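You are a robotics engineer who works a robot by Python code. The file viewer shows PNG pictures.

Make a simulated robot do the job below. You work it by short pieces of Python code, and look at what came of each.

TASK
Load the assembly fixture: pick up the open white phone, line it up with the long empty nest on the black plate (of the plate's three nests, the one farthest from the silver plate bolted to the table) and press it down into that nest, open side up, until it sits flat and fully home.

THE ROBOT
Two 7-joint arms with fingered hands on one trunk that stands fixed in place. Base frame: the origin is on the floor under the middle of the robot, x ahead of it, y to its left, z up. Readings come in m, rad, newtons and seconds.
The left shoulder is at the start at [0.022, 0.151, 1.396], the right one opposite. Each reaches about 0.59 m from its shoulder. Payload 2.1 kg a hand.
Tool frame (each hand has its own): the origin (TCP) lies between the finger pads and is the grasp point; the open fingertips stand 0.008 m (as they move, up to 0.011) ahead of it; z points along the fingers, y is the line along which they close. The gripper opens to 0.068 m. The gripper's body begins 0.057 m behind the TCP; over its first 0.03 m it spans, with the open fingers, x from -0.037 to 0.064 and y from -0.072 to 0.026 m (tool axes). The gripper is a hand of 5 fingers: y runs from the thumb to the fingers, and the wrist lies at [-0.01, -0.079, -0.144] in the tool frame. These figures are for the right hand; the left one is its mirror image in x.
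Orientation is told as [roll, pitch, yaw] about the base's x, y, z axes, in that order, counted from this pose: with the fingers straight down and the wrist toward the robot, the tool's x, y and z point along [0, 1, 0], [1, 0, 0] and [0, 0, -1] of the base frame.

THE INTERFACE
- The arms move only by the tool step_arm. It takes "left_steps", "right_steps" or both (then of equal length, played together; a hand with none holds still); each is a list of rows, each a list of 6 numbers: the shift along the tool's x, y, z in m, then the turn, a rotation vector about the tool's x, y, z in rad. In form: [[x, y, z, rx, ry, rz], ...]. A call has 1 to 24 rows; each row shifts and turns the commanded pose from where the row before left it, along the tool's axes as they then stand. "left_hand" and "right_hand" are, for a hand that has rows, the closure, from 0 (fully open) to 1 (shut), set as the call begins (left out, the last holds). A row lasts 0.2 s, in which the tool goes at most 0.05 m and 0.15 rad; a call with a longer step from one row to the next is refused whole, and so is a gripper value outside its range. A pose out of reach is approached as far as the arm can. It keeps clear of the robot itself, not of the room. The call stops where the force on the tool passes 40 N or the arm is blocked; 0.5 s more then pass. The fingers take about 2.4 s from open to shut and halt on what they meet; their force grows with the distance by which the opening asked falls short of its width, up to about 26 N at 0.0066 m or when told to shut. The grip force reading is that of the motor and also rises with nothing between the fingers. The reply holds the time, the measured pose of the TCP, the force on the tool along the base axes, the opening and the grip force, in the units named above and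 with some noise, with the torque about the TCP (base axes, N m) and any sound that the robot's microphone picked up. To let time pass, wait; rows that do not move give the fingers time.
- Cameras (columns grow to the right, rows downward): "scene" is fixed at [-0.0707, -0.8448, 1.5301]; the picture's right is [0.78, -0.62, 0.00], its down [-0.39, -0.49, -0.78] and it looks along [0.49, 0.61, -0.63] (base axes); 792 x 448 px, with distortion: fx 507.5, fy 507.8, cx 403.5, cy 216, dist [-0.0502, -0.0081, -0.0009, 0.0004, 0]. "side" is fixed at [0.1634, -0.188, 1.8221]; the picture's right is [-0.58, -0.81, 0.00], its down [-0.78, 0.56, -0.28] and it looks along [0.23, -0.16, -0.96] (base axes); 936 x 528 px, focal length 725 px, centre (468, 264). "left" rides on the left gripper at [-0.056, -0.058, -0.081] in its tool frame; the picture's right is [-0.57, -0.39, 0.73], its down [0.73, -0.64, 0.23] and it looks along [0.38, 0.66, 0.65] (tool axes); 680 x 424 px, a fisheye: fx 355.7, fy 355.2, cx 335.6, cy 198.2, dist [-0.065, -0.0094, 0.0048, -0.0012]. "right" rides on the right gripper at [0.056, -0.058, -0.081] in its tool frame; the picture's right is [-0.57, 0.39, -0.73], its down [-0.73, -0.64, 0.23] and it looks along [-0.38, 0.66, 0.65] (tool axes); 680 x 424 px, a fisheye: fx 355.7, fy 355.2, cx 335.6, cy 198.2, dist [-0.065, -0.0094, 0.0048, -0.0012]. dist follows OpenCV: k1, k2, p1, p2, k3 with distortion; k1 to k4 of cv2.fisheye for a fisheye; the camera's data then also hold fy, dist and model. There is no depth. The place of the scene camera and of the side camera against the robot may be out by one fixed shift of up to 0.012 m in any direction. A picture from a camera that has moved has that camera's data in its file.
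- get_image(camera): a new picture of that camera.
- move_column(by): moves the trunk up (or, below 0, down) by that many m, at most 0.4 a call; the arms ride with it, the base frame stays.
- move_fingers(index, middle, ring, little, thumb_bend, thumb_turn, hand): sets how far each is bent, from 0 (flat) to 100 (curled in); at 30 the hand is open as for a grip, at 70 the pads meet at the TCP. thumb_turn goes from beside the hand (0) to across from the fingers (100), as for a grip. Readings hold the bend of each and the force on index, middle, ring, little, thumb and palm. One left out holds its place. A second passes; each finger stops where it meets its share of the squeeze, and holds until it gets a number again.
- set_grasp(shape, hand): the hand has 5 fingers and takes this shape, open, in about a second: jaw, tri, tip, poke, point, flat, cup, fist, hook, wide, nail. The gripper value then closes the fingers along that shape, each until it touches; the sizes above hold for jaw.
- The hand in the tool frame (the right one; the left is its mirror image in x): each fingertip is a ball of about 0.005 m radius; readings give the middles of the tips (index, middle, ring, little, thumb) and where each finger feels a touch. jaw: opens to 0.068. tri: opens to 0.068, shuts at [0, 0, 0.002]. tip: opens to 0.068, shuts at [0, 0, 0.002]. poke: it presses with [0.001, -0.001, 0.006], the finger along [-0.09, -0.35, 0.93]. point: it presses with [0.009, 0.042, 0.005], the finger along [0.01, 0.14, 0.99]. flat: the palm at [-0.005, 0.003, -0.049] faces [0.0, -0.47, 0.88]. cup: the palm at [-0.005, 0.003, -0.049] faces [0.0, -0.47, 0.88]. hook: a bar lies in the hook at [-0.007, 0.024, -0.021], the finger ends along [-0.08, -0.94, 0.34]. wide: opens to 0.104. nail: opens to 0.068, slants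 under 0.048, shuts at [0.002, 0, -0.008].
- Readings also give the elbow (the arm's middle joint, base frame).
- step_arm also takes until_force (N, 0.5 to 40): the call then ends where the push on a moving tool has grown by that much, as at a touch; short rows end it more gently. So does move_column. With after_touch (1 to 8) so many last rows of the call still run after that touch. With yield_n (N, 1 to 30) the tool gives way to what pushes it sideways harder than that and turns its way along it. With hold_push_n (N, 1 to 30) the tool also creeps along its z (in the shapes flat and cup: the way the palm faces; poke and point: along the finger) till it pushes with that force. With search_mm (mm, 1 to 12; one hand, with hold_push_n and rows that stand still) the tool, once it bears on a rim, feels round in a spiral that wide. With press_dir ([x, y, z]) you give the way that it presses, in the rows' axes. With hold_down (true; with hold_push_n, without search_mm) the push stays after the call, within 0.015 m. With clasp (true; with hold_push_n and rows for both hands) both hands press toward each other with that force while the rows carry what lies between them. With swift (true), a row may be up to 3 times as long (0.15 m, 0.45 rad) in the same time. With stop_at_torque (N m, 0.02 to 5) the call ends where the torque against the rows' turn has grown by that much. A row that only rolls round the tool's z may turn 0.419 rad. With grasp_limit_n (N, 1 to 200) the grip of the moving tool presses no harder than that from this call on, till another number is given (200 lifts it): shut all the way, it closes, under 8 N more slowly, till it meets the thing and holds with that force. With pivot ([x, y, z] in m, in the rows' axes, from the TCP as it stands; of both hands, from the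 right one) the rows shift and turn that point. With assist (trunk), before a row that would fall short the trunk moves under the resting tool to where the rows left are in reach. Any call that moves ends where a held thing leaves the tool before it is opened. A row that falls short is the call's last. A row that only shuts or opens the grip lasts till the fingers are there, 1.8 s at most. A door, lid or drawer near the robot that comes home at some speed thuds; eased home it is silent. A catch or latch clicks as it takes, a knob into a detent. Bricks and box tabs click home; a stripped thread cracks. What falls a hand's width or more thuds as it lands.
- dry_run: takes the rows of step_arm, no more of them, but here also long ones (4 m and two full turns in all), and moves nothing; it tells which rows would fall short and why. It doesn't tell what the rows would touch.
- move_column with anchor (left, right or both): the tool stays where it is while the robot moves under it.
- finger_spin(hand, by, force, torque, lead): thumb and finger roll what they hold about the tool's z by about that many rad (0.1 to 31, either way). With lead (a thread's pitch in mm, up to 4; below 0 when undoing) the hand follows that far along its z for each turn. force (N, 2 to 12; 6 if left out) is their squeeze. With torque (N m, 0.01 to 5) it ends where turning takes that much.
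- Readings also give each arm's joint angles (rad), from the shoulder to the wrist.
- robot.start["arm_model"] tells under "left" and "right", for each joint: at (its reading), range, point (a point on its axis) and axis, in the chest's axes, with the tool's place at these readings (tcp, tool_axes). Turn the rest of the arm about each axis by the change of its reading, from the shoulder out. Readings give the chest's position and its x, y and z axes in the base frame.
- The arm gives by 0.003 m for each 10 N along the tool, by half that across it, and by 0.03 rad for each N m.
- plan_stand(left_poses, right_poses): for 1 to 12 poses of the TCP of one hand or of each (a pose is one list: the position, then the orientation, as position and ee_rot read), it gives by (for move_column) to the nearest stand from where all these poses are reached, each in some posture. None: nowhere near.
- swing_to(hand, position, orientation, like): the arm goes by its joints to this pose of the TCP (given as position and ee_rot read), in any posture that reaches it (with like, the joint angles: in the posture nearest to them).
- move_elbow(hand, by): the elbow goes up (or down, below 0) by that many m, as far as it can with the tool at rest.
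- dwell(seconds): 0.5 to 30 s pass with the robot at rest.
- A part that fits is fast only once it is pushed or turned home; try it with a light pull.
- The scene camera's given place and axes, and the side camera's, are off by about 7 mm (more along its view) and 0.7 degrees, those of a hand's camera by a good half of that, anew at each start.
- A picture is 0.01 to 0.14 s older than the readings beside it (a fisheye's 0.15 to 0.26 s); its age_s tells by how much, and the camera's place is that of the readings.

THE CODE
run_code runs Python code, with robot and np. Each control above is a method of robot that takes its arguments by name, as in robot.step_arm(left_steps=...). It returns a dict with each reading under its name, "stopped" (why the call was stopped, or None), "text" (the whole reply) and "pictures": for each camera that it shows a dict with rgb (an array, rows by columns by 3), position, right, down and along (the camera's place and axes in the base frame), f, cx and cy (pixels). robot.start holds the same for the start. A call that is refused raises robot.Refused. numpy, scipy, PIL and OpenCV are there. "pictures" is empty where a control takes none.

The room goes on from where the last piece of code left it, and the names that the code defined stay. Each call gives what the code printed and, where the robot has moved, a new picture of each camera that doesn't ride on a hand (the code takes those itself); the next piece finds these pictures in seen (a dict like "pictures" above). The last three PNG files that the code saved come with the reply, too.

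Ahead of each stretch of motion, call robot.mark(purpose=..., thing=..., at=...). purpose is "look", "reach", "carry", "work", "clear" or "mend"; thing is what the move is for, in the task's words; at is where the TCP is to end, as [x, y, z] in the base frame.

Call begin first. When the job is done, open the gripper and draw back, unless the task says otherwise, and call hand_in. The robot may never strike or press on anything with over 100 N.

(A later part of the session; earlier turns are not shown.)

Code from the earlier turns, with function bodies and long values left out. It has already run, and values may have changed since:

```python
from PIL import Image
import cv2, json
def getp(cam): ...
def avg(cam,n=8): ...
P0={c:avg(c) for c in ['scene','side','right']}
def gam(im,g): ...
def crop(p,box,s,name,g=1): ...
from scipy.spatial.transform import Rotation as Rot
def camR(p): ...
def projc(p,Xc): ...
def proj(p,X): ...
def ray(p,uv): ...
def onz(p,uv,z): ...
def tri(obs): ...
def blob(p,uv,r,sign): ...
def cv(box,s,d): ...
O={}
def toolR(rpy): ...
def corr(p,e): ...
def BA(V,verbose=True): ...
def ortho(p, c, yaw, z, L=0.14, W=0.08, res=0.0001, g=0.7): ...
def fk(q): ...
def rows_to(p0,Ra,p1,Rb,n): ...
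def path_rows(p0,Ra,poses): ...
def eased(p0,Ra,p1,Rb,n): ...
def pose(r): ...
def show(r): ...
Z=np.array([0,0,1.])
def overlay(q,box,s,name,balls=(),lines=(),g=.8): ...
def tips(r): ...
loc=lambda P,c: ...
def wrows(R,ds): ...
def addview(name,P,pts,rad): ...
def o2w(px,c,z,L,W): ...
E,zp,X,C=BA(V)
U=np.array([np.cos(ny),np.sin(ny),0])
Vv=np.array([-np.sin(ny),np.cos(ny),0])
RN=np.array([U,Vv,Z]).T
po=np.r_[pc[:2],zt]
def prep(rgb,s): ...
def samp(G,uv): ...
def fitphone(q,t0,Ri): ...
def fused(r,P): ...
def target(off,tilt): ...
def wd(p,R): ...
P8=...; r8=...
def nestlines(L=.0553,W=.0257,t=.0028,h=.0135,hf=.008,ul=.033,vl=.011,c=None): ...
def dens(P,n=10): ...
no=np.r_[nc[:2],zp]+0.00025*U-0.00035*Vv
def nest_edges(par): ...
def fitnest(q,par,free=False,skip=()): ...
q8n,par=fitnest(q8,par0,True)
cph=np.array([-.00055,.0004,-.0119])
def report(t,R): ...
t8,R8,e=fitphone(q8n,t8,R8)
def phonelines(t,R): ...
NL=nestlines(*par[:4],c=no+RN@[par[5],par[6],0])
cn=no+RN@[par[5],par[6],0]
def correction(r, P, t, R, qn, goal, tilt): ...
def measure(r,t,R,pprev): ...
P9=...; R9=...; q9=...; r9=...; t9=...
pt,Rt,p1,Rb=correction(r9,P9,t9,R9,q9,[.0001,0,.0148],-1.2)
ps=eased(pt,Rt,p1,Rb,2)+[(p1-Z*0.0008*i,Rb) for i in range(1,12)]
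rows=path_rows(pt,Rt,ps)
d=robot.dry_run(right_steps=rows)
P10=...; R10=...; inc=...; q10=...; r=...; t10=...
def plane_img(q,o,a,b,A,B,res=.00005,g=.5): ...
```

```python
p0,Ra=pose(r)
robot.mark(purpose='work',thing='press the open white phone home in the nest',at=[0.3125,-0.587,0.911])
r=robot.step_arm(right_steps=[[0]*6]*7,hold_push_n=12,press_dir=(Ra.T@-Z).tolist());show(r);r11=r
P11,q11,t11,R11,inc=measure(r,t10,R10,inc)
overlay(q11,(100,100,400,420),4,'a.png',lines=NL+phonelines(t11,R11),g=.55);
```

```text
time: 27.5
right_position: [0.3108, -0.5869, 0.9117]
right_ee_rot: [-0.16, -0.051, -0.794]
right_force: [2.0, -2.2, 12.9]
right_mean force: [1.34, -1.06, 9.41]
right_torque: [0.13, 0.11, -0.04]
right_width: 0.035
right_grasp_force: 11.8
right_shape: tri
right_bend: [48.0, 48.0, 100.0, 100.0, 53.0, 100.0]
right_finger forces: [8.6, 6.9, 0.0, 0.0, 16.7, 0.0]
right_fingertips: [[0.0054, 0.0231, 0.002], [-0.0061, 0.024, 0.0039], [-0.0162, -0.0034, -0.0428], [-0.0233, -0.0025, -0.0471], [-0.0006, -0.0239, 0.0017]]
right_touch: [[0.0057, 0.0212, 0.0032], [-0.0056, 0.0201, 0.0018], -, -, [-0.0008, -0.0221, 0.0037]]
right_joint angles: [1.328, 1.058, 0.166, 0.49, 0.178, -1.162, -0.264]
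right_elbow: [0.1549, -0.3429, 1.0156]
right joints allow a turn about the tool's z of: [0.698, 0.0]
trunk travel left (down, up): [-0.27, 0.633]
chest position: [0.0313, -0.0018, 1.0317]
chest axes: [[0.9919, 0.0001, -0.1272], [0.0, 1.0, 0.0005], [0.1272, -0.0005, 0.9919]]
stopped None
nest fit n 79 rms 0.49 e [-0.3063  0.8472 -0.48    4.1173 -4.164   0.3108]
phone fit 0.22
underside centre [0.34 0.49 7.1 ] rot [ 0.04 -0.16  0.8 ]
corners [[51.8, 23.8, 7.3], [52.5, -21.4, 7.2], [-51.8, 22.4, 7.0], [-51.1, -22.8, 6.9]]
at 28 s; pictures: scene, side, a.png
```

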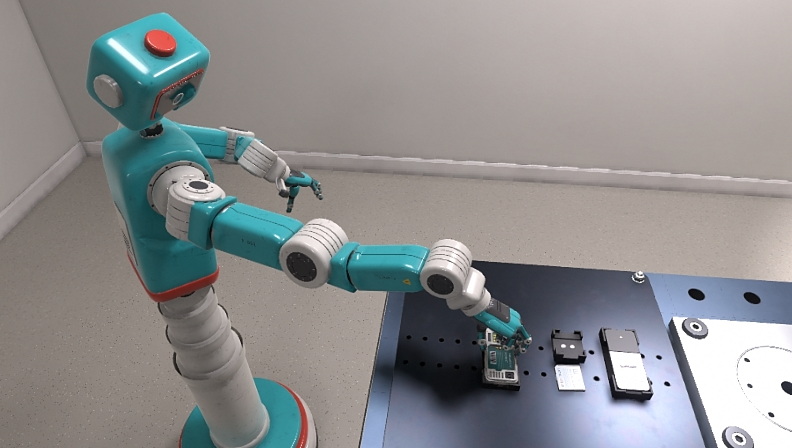

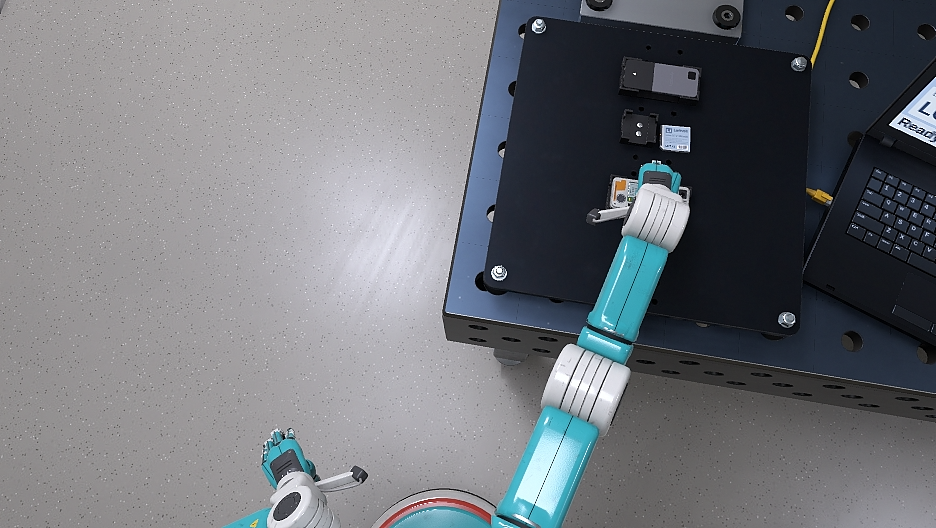

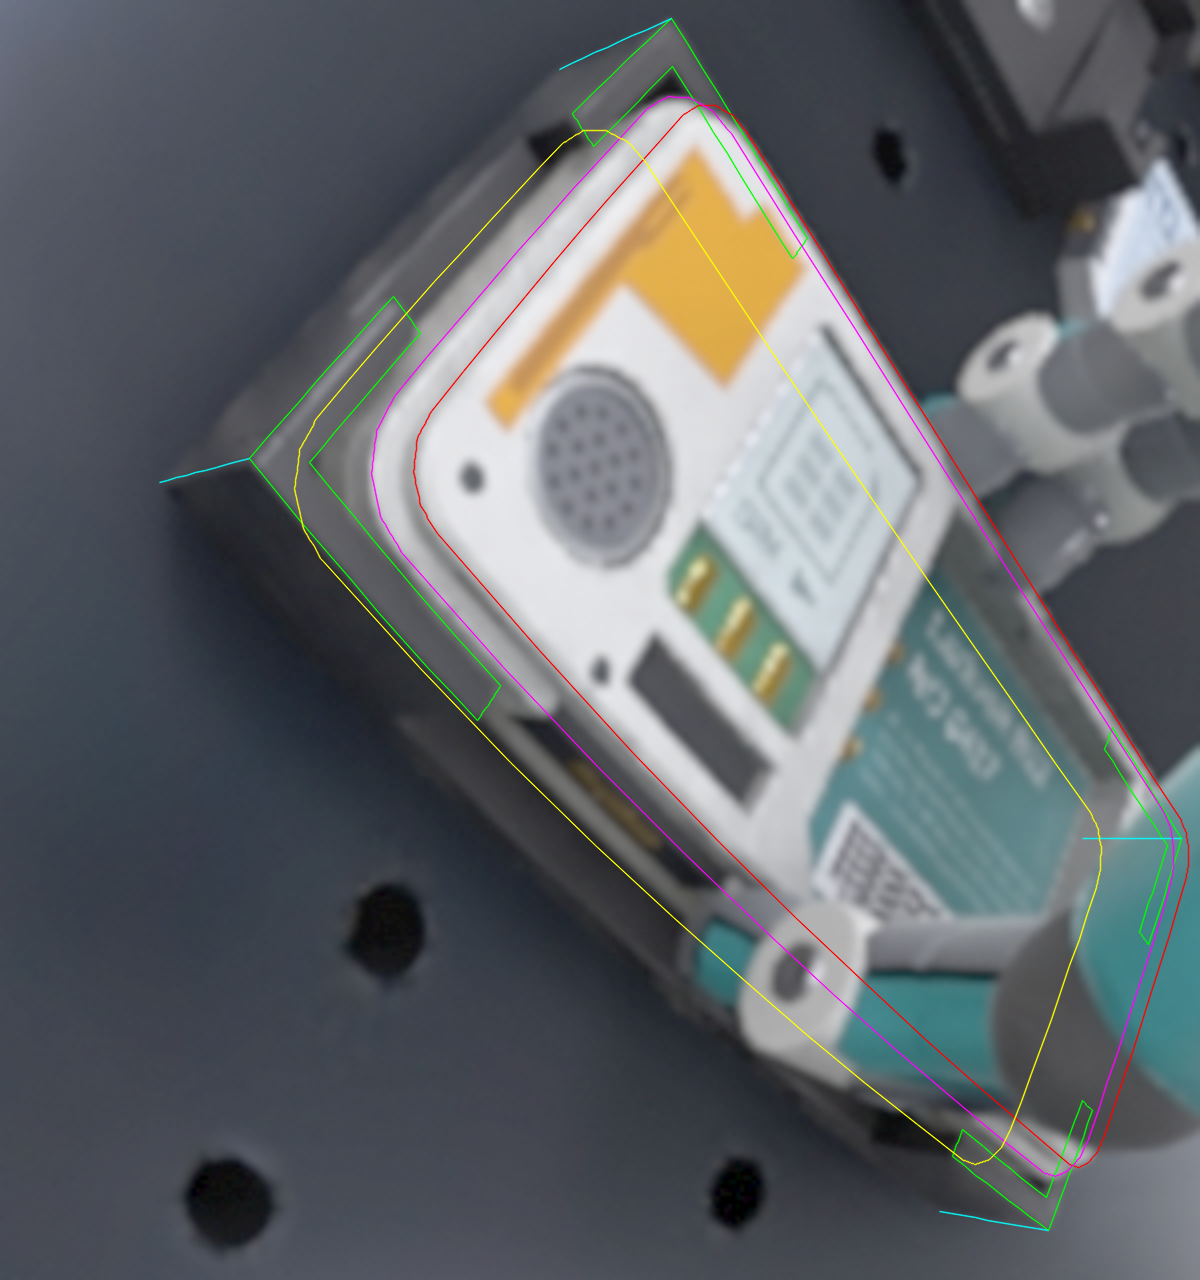

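```python
def shift(cam,Pn,t,R,box):
    uu,vv=np.meshgrid(np.arange(box[0],box[1],.0004),np.arange(box[2],box[3],.0004));T=np.c_[uu.ravel(),vv.ravel(),0*uu.ravel()]
    q=C[cam];a=samp(prep(q['rgb'],.8),proj(q,po+T@RN.T));G=prep(Pn[cam]['rgb'],.8);uv=proj(q,t+T@R.T)
    best=max(((np.corrcoef(a,samp(G,uv+[i,j]))[0,1],i,j) for i in np.arange(-2,2.01,.1) for j in np.arange(-2,2.01,.1)))
    c=t+R@T.mean(0);J=np.array([(proj(q,c+d*1e-3)-proj(q,c))[0] for d in (U,Vv,Z)]).T
    return best,J
def cross(Pn,t,R,bs):
    A=[];b=[]
    for cam,box in bs:
        s,J=shift(cam,Pn,t,R,box);print(cam,np.round(s,2));A.append(J);b.append(s[1:])
    print('offset from hand-camera estimate (mm)',np.linalg.lstsq(np.vstack(A),np.ravel(b),rcond=None)[0].round(2))
cross(P11,t11,R11,[('scene',(-.048,-.033,-.019,.019)),('side',(.026,.048,-.019,.015))])
```

```text
scene [0.9 0.1 0.4]
side [0.96 0.1  0.  ]
offset from hand-camera estimate (mm) [-0.23 -0.24 -0.58]
at 28 s; pictures: none, as the robot has not moved
```

```python
p0,Ra=pose(r)
robot.mark(purpose='clear',thing='open white phone',at=[0.255,-0.505,1.0])
r=robot.step_arm(right_steps=wrows(Ra,[0*Z,0*Z,.0005*Z,.001*Z,.001*Z]),right_hand=0.15);show(r);r12=r
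P12,q12,t12,R12,inc=measure(r,t11,R11,inc)
print(loc(tips(r),cn))
overlay(q12,(100,100,400,420),4,'a.png',lines=NL+phonelines(t12,R12),g=.55);
```

```text
time: 30.3
right_position: [0.312, -0.5878, 0.9096]
right_ee_rot: [-0.162, -0.05, -0.793]
right_force: [0.6, 0.3, 0.3]
right_torque: [0.02, -0.04, 0.02]
right_width: 0.0578
right_grasp_force: 0.0
right_shape: tri
right_bend: [36.0, 36.0, 95.0, 96.0, 36.0, 98.0]
right_finger forces: [0.1, 0.1, 0.1, 0.0, 0.0, 0.0]
right_fingertips: [[0.006, 0.0337, 0.0038], [-0.0065, 0.0344, 0.0032], [-0.0167, -0.004, -0.0371], [-0.0238, -0.0051, -0.04], [-0.0004, -0.0347, 0.0019]]
right_joint angles: [1.314, 1.056, 0.169, 0.499, 0.183, -1.162, -0.262]
right_elbow: [0.1512, -0.3458, 1.0154]
right joints allow a turn about the tool's z of: [0.698, 0.0]
trunk travel left (down, up): [-0.27, 0.633]
chest position: [0.032, -0.0024, 1.0315]
chest axes: [[0.9918, 0.0003, -0.1279], [0.0, 1.0, 0.0025], [0.1279, -0.0024, 0.9918]]
stopped None
nest fit n 56 rms 0.57 e [ 0.8377  3.4851 -2.7227 25.0625 -1.0791 24.2556]
phone fit 0.17
underside centre [1.66 0.77 9.54] rot [-1.26 -1.4  -0.2 ]
corners [[53.5, 23.2, 10.3], [53.4, -22.0, 11.3], [-50.0, 23.5, 7.8], [-50.2, -21.7, 8.8]]
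[[  7.5858 -36.3388  12.5732]
 [ -4.6584 -36.7978  15.2132]
 [ -7.8622   3.6545  54.6598]
 [-14.3896   5.012   58.607 ]
 [  2.19    32.1721  12.0584]]
at 30 s; pictures: scene, side, a.png
```

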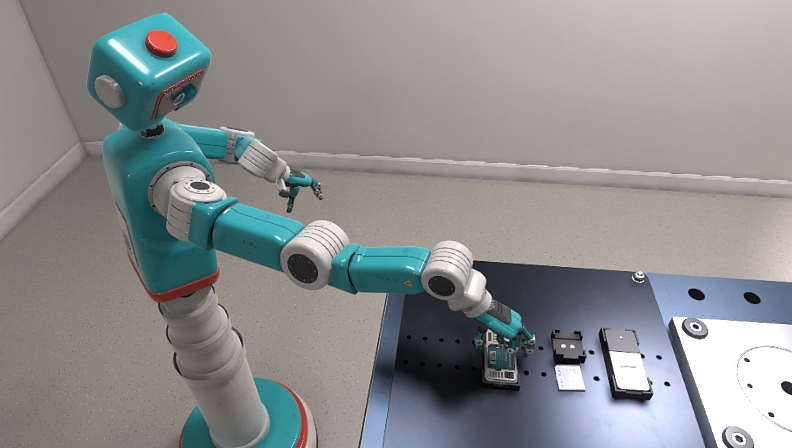

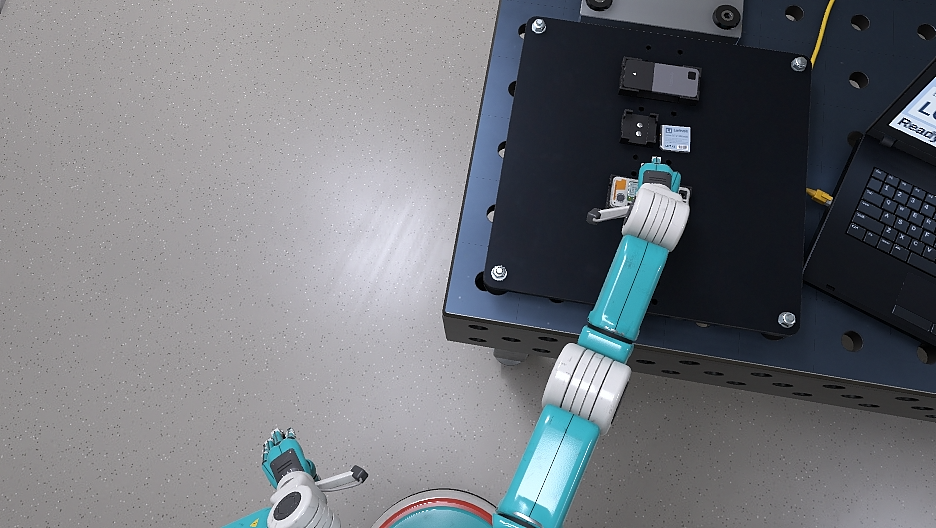

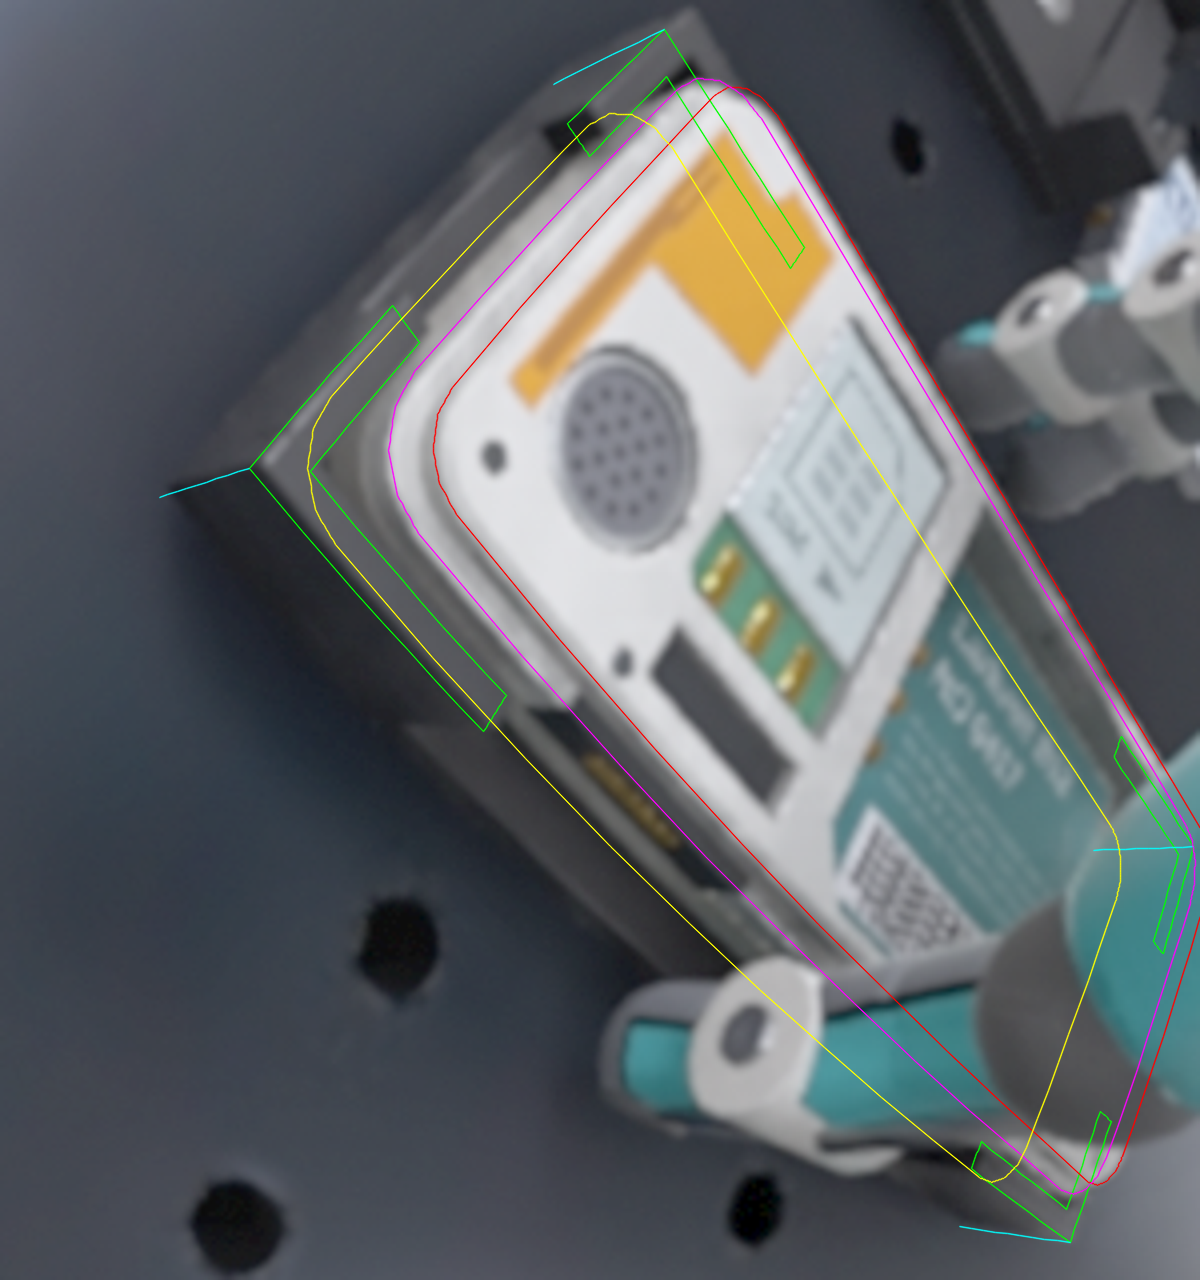

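```python
cross(P12,t11,R11,[('scene',(-.048,-.033,-.019,.019)),('side',(.026,.048,-.019,.015))])
# start the nest fit from the camera pose implied by the phone
D=R11@R12.T;q=dict(q12);q['position']=t11+D@(q12['position']-t12);q['right'],q['down'],q['along']=(D@camR(q12)).T
qn,_=fitnest(q,par);t,R,e=fitphone(qn,t11,R11);report(t,R)
overlay(qn,(100,100,400,420),4,'a.png',lines=NL+phonelines(t,R),g=.55);
```

```text
scene [ 0.9 -0.6  0.3]
side [ 0.96  0.   -0.6 ]
offset from hand-camera estimate (mm) [-0.12  0.02  0.06]
nest fit n 77 rms 0.67 e [ -0.0843  -1.9317   0.3433 -15.1331   3.8967  11.9844]
underside centre [0.58 0.37 7.19] rot [-0.06 -0.2  -0.32]
corners [[52.5, 22.7, 7.3], [52.3, -22.5, 7.4], [-51.1, 23.3, 7.0], [-51.3, -21.9, 7.0]]
at 30 s; pictures: a.png
```

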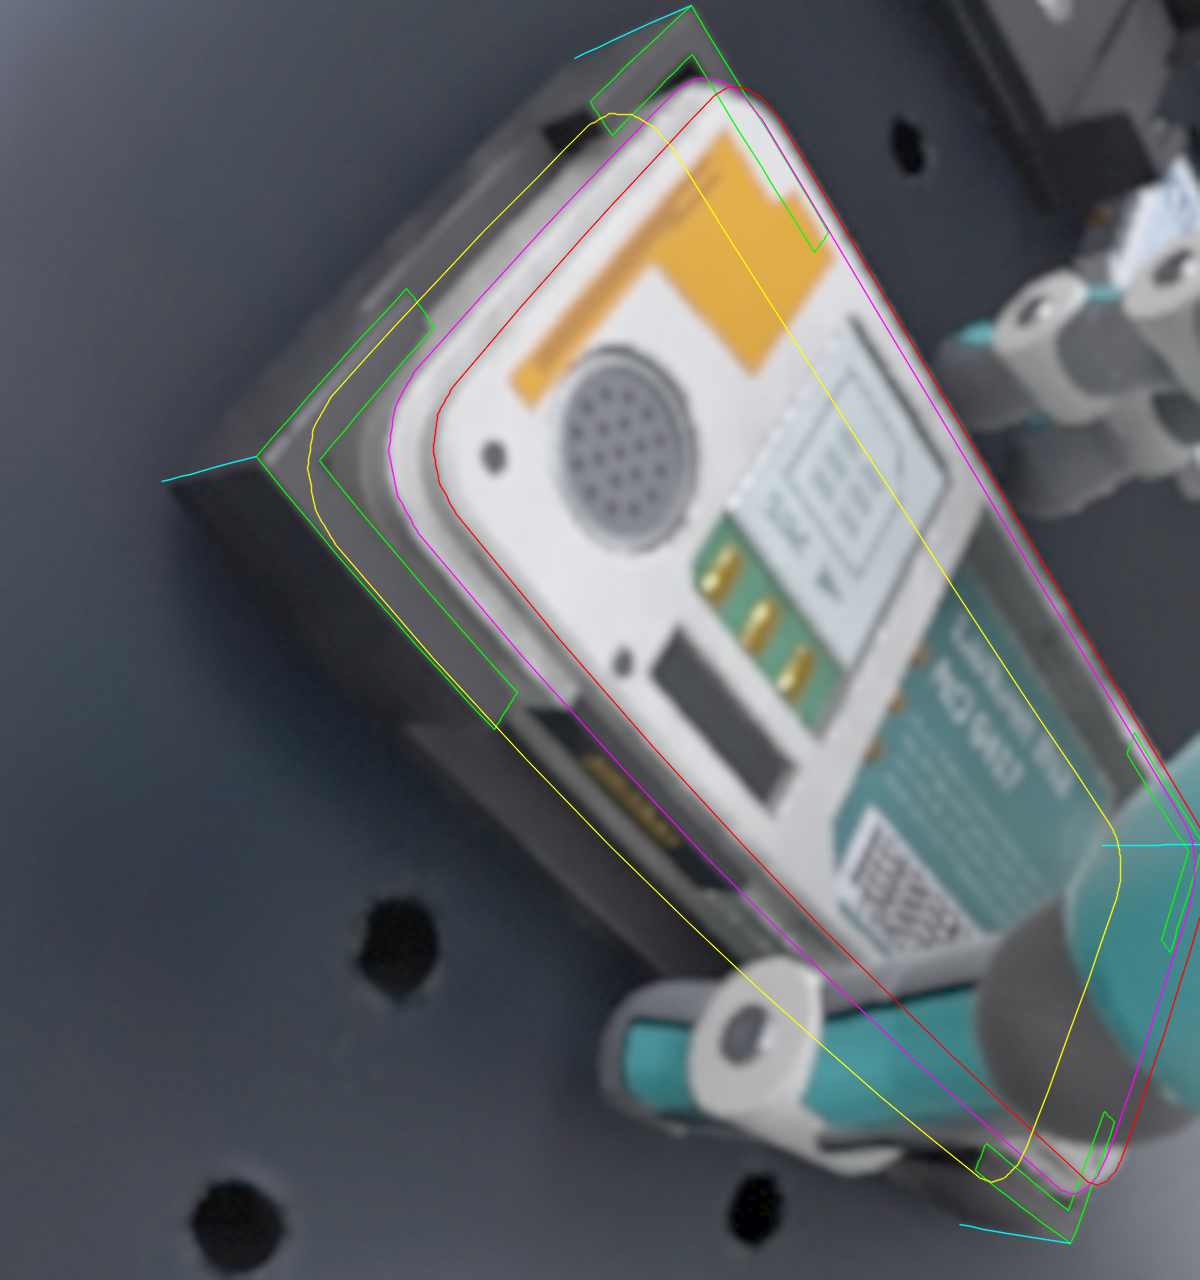

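```python
p0,Ra=pose(r)
p1=np.array([0.265,-0.53,1.0]);Rb=toolR([-.15,-.15,-np.pi/4])
n=10;tt=np.arange(1,n+1)/n;s=.35*tt+.65*(3*tt**2-2*tt**3);rv=Rot.from_matrix(Ra.T@Rb).as_rotvec()
c1=p0+[0,0,.065]+.002*Vv
ps=[((1-k)**2*p0+2*k*(1-k)*c1+k*k*p1,Ra@Rot.from_rotvec(rv*k).as_matrix()) for k in s]
print([loc(p+R@np.array(r['right_fingertips'][0]),cn)[0].round().tolist() for p,R in ps[:5]])
rows=path_rows(p0,Ra,ps);d=robot.dry_run(right_steps=rows);print(d['text'])
if 'every row' in d['text']:
    robot.mark(purpose='clear',thing='open white phone',at=p1.tolist())
    r=robot.step_arm(right_steps=rows,right_hand=0);show(r)
    P13={c:avg(c) for c in ['scene','side','right']}
    for b in ((-.048,-.033,-.019,.019),(.026,.048,-.019,.019)): cross(P13,t,R,[('scene',b),('side',b)])
    crop(P13['scene'],(460,290,670,415),6,'a.png',.7);crop(P13['side'],(590,45,720,240),6,'b.png',.6);crop(P13['right'],(0,0,680,424),2,'c.png',.6)
```

```text
[[8.0, -36.0, 20.0], [8.0, -34.0, 30.0], [8.0, -31.0, 43.0], [9.0, -25.0, 56.0], [10.0, -17.0, 69.0]]
every row is in reach
right fingertips at the last pose, as now bent (base frame): [[0.292, -0.55, 1.002], [0.283, -0.558, 1.003], [0.249, -0.53, 1.038], [0.243, -0.534, 1.042], [0.24, -0.506, 0.993]]
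time: 32.8
right_position: [0.2628, -0.5277, 0.9994]
right_ee_rot: [-0.146, -0.156, -0.791]
right_force: [0.2, -0.7, 0.4]
right_torque: [0.01, 0.0, -0.03]
right_width: 0.0646
right_grasp_force: 0.1
right_shape: tri
right_bend: [32.0, 30.0, 95.0, 96.0, 34.0, 98.0]
right_finger forces: [0.1, 0.0, 0.0, 0.1, 0.0, 0.0]
right_fingertips: [[0.0064, 0.0364, 0.003], [-0.0059, 0.0388, 0.0033], [-0.0167, -0.004, -0.0371], [-0.0238, -0.0051, -0.04], [-0.0005, -0.0391, 0.0006]]
right_joint angles: [0.799, 1.063, 0.639, 1.47, 0.283, -1.801, -0.145]
right_elbow: [0.1202, -0.3485, 0.9691]
right joints allow a turn about the tool's z of: [1.745, -0.873]
trunk travel left (down, up): [-0.27, 0.633]
chest position: [0.0317, -0.0023, 1.0315]
chest axes: [[0.9918, 0.0003, -0.1276], [0.0, 1.0, 0.0023], [0.1276, -0.0023, 0.9918]]
stopped None
scene [ 0.95 -0.1   0.1 ]
side [0.81 0.   0.  ]
offset from hand-camera estimate (mm) [-0.05  0.04 -0.12]
scene [ 0.95 -0.1  -0.2 ]
side [0.97 0.1  0.  ]
offset from hand-camera estimate (mm) [-0.05  0.21  0.53]
at 33 s; pictures: scene, side, a.png, b.png, c.png
```

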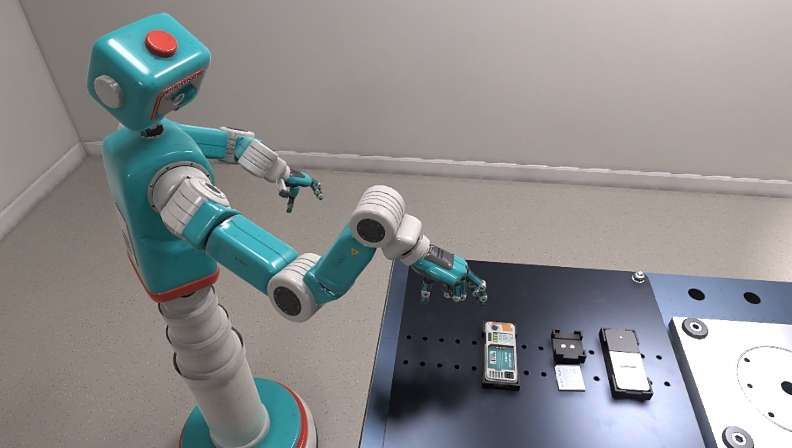

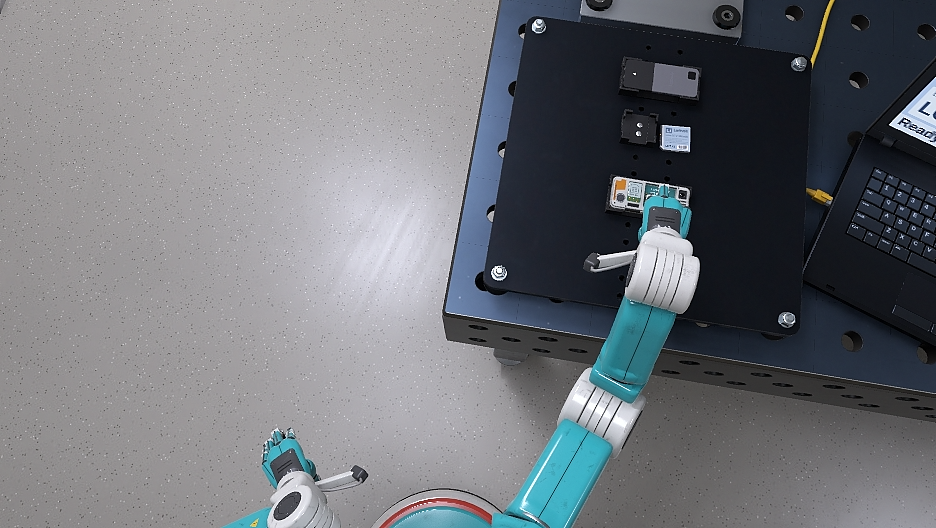

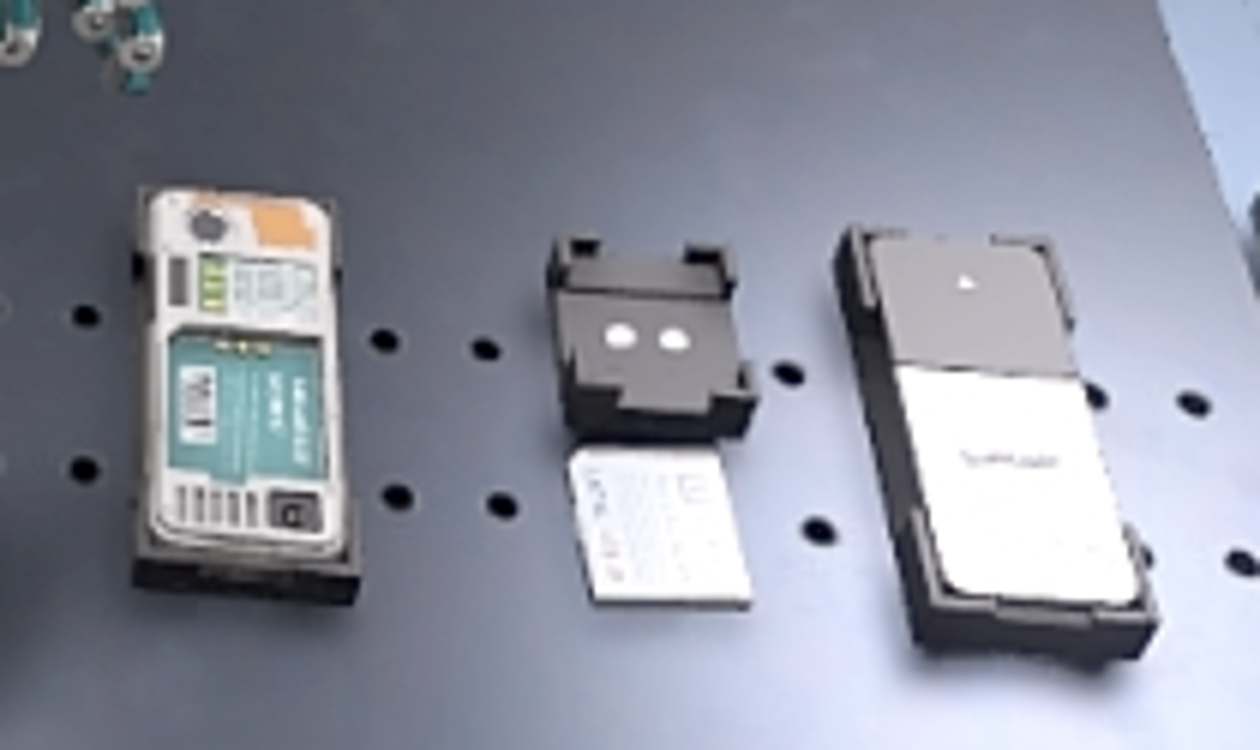

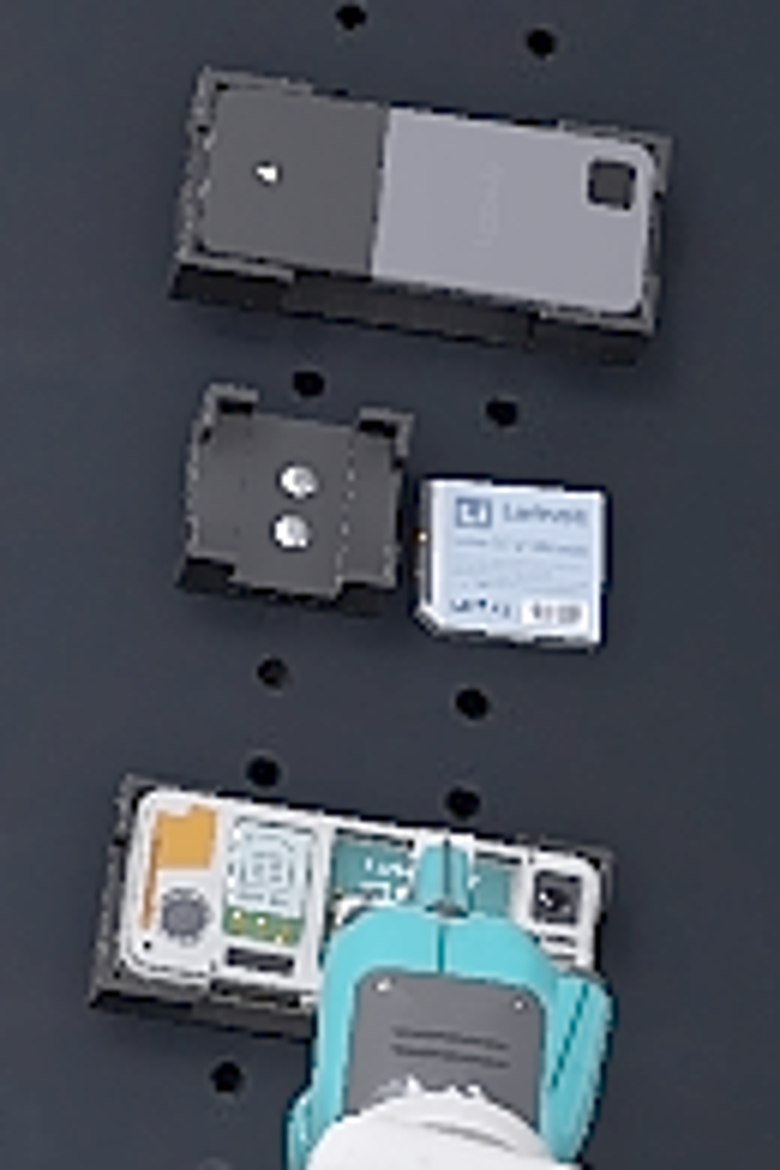

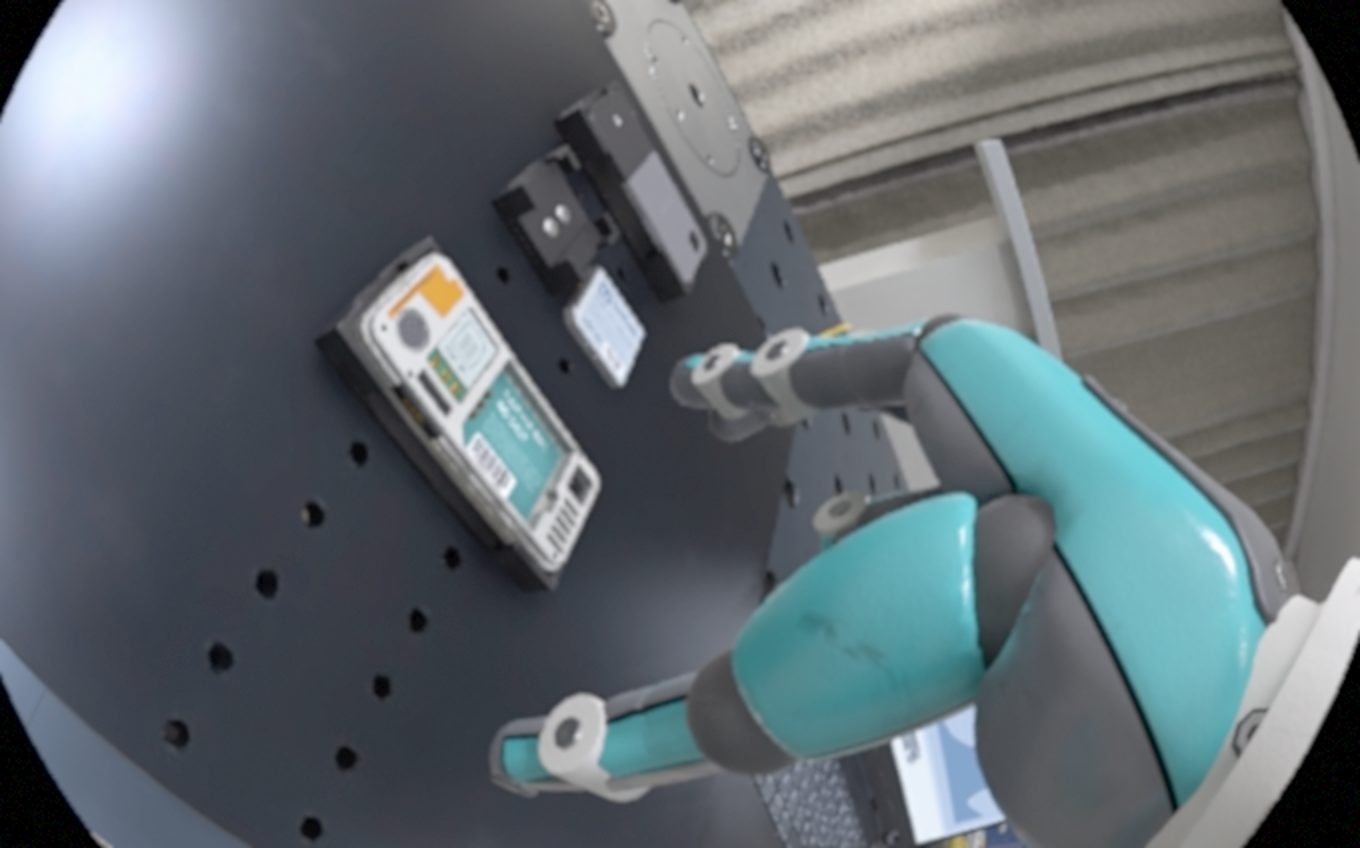

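Request:
hand_in()

```text
Handed in.
```

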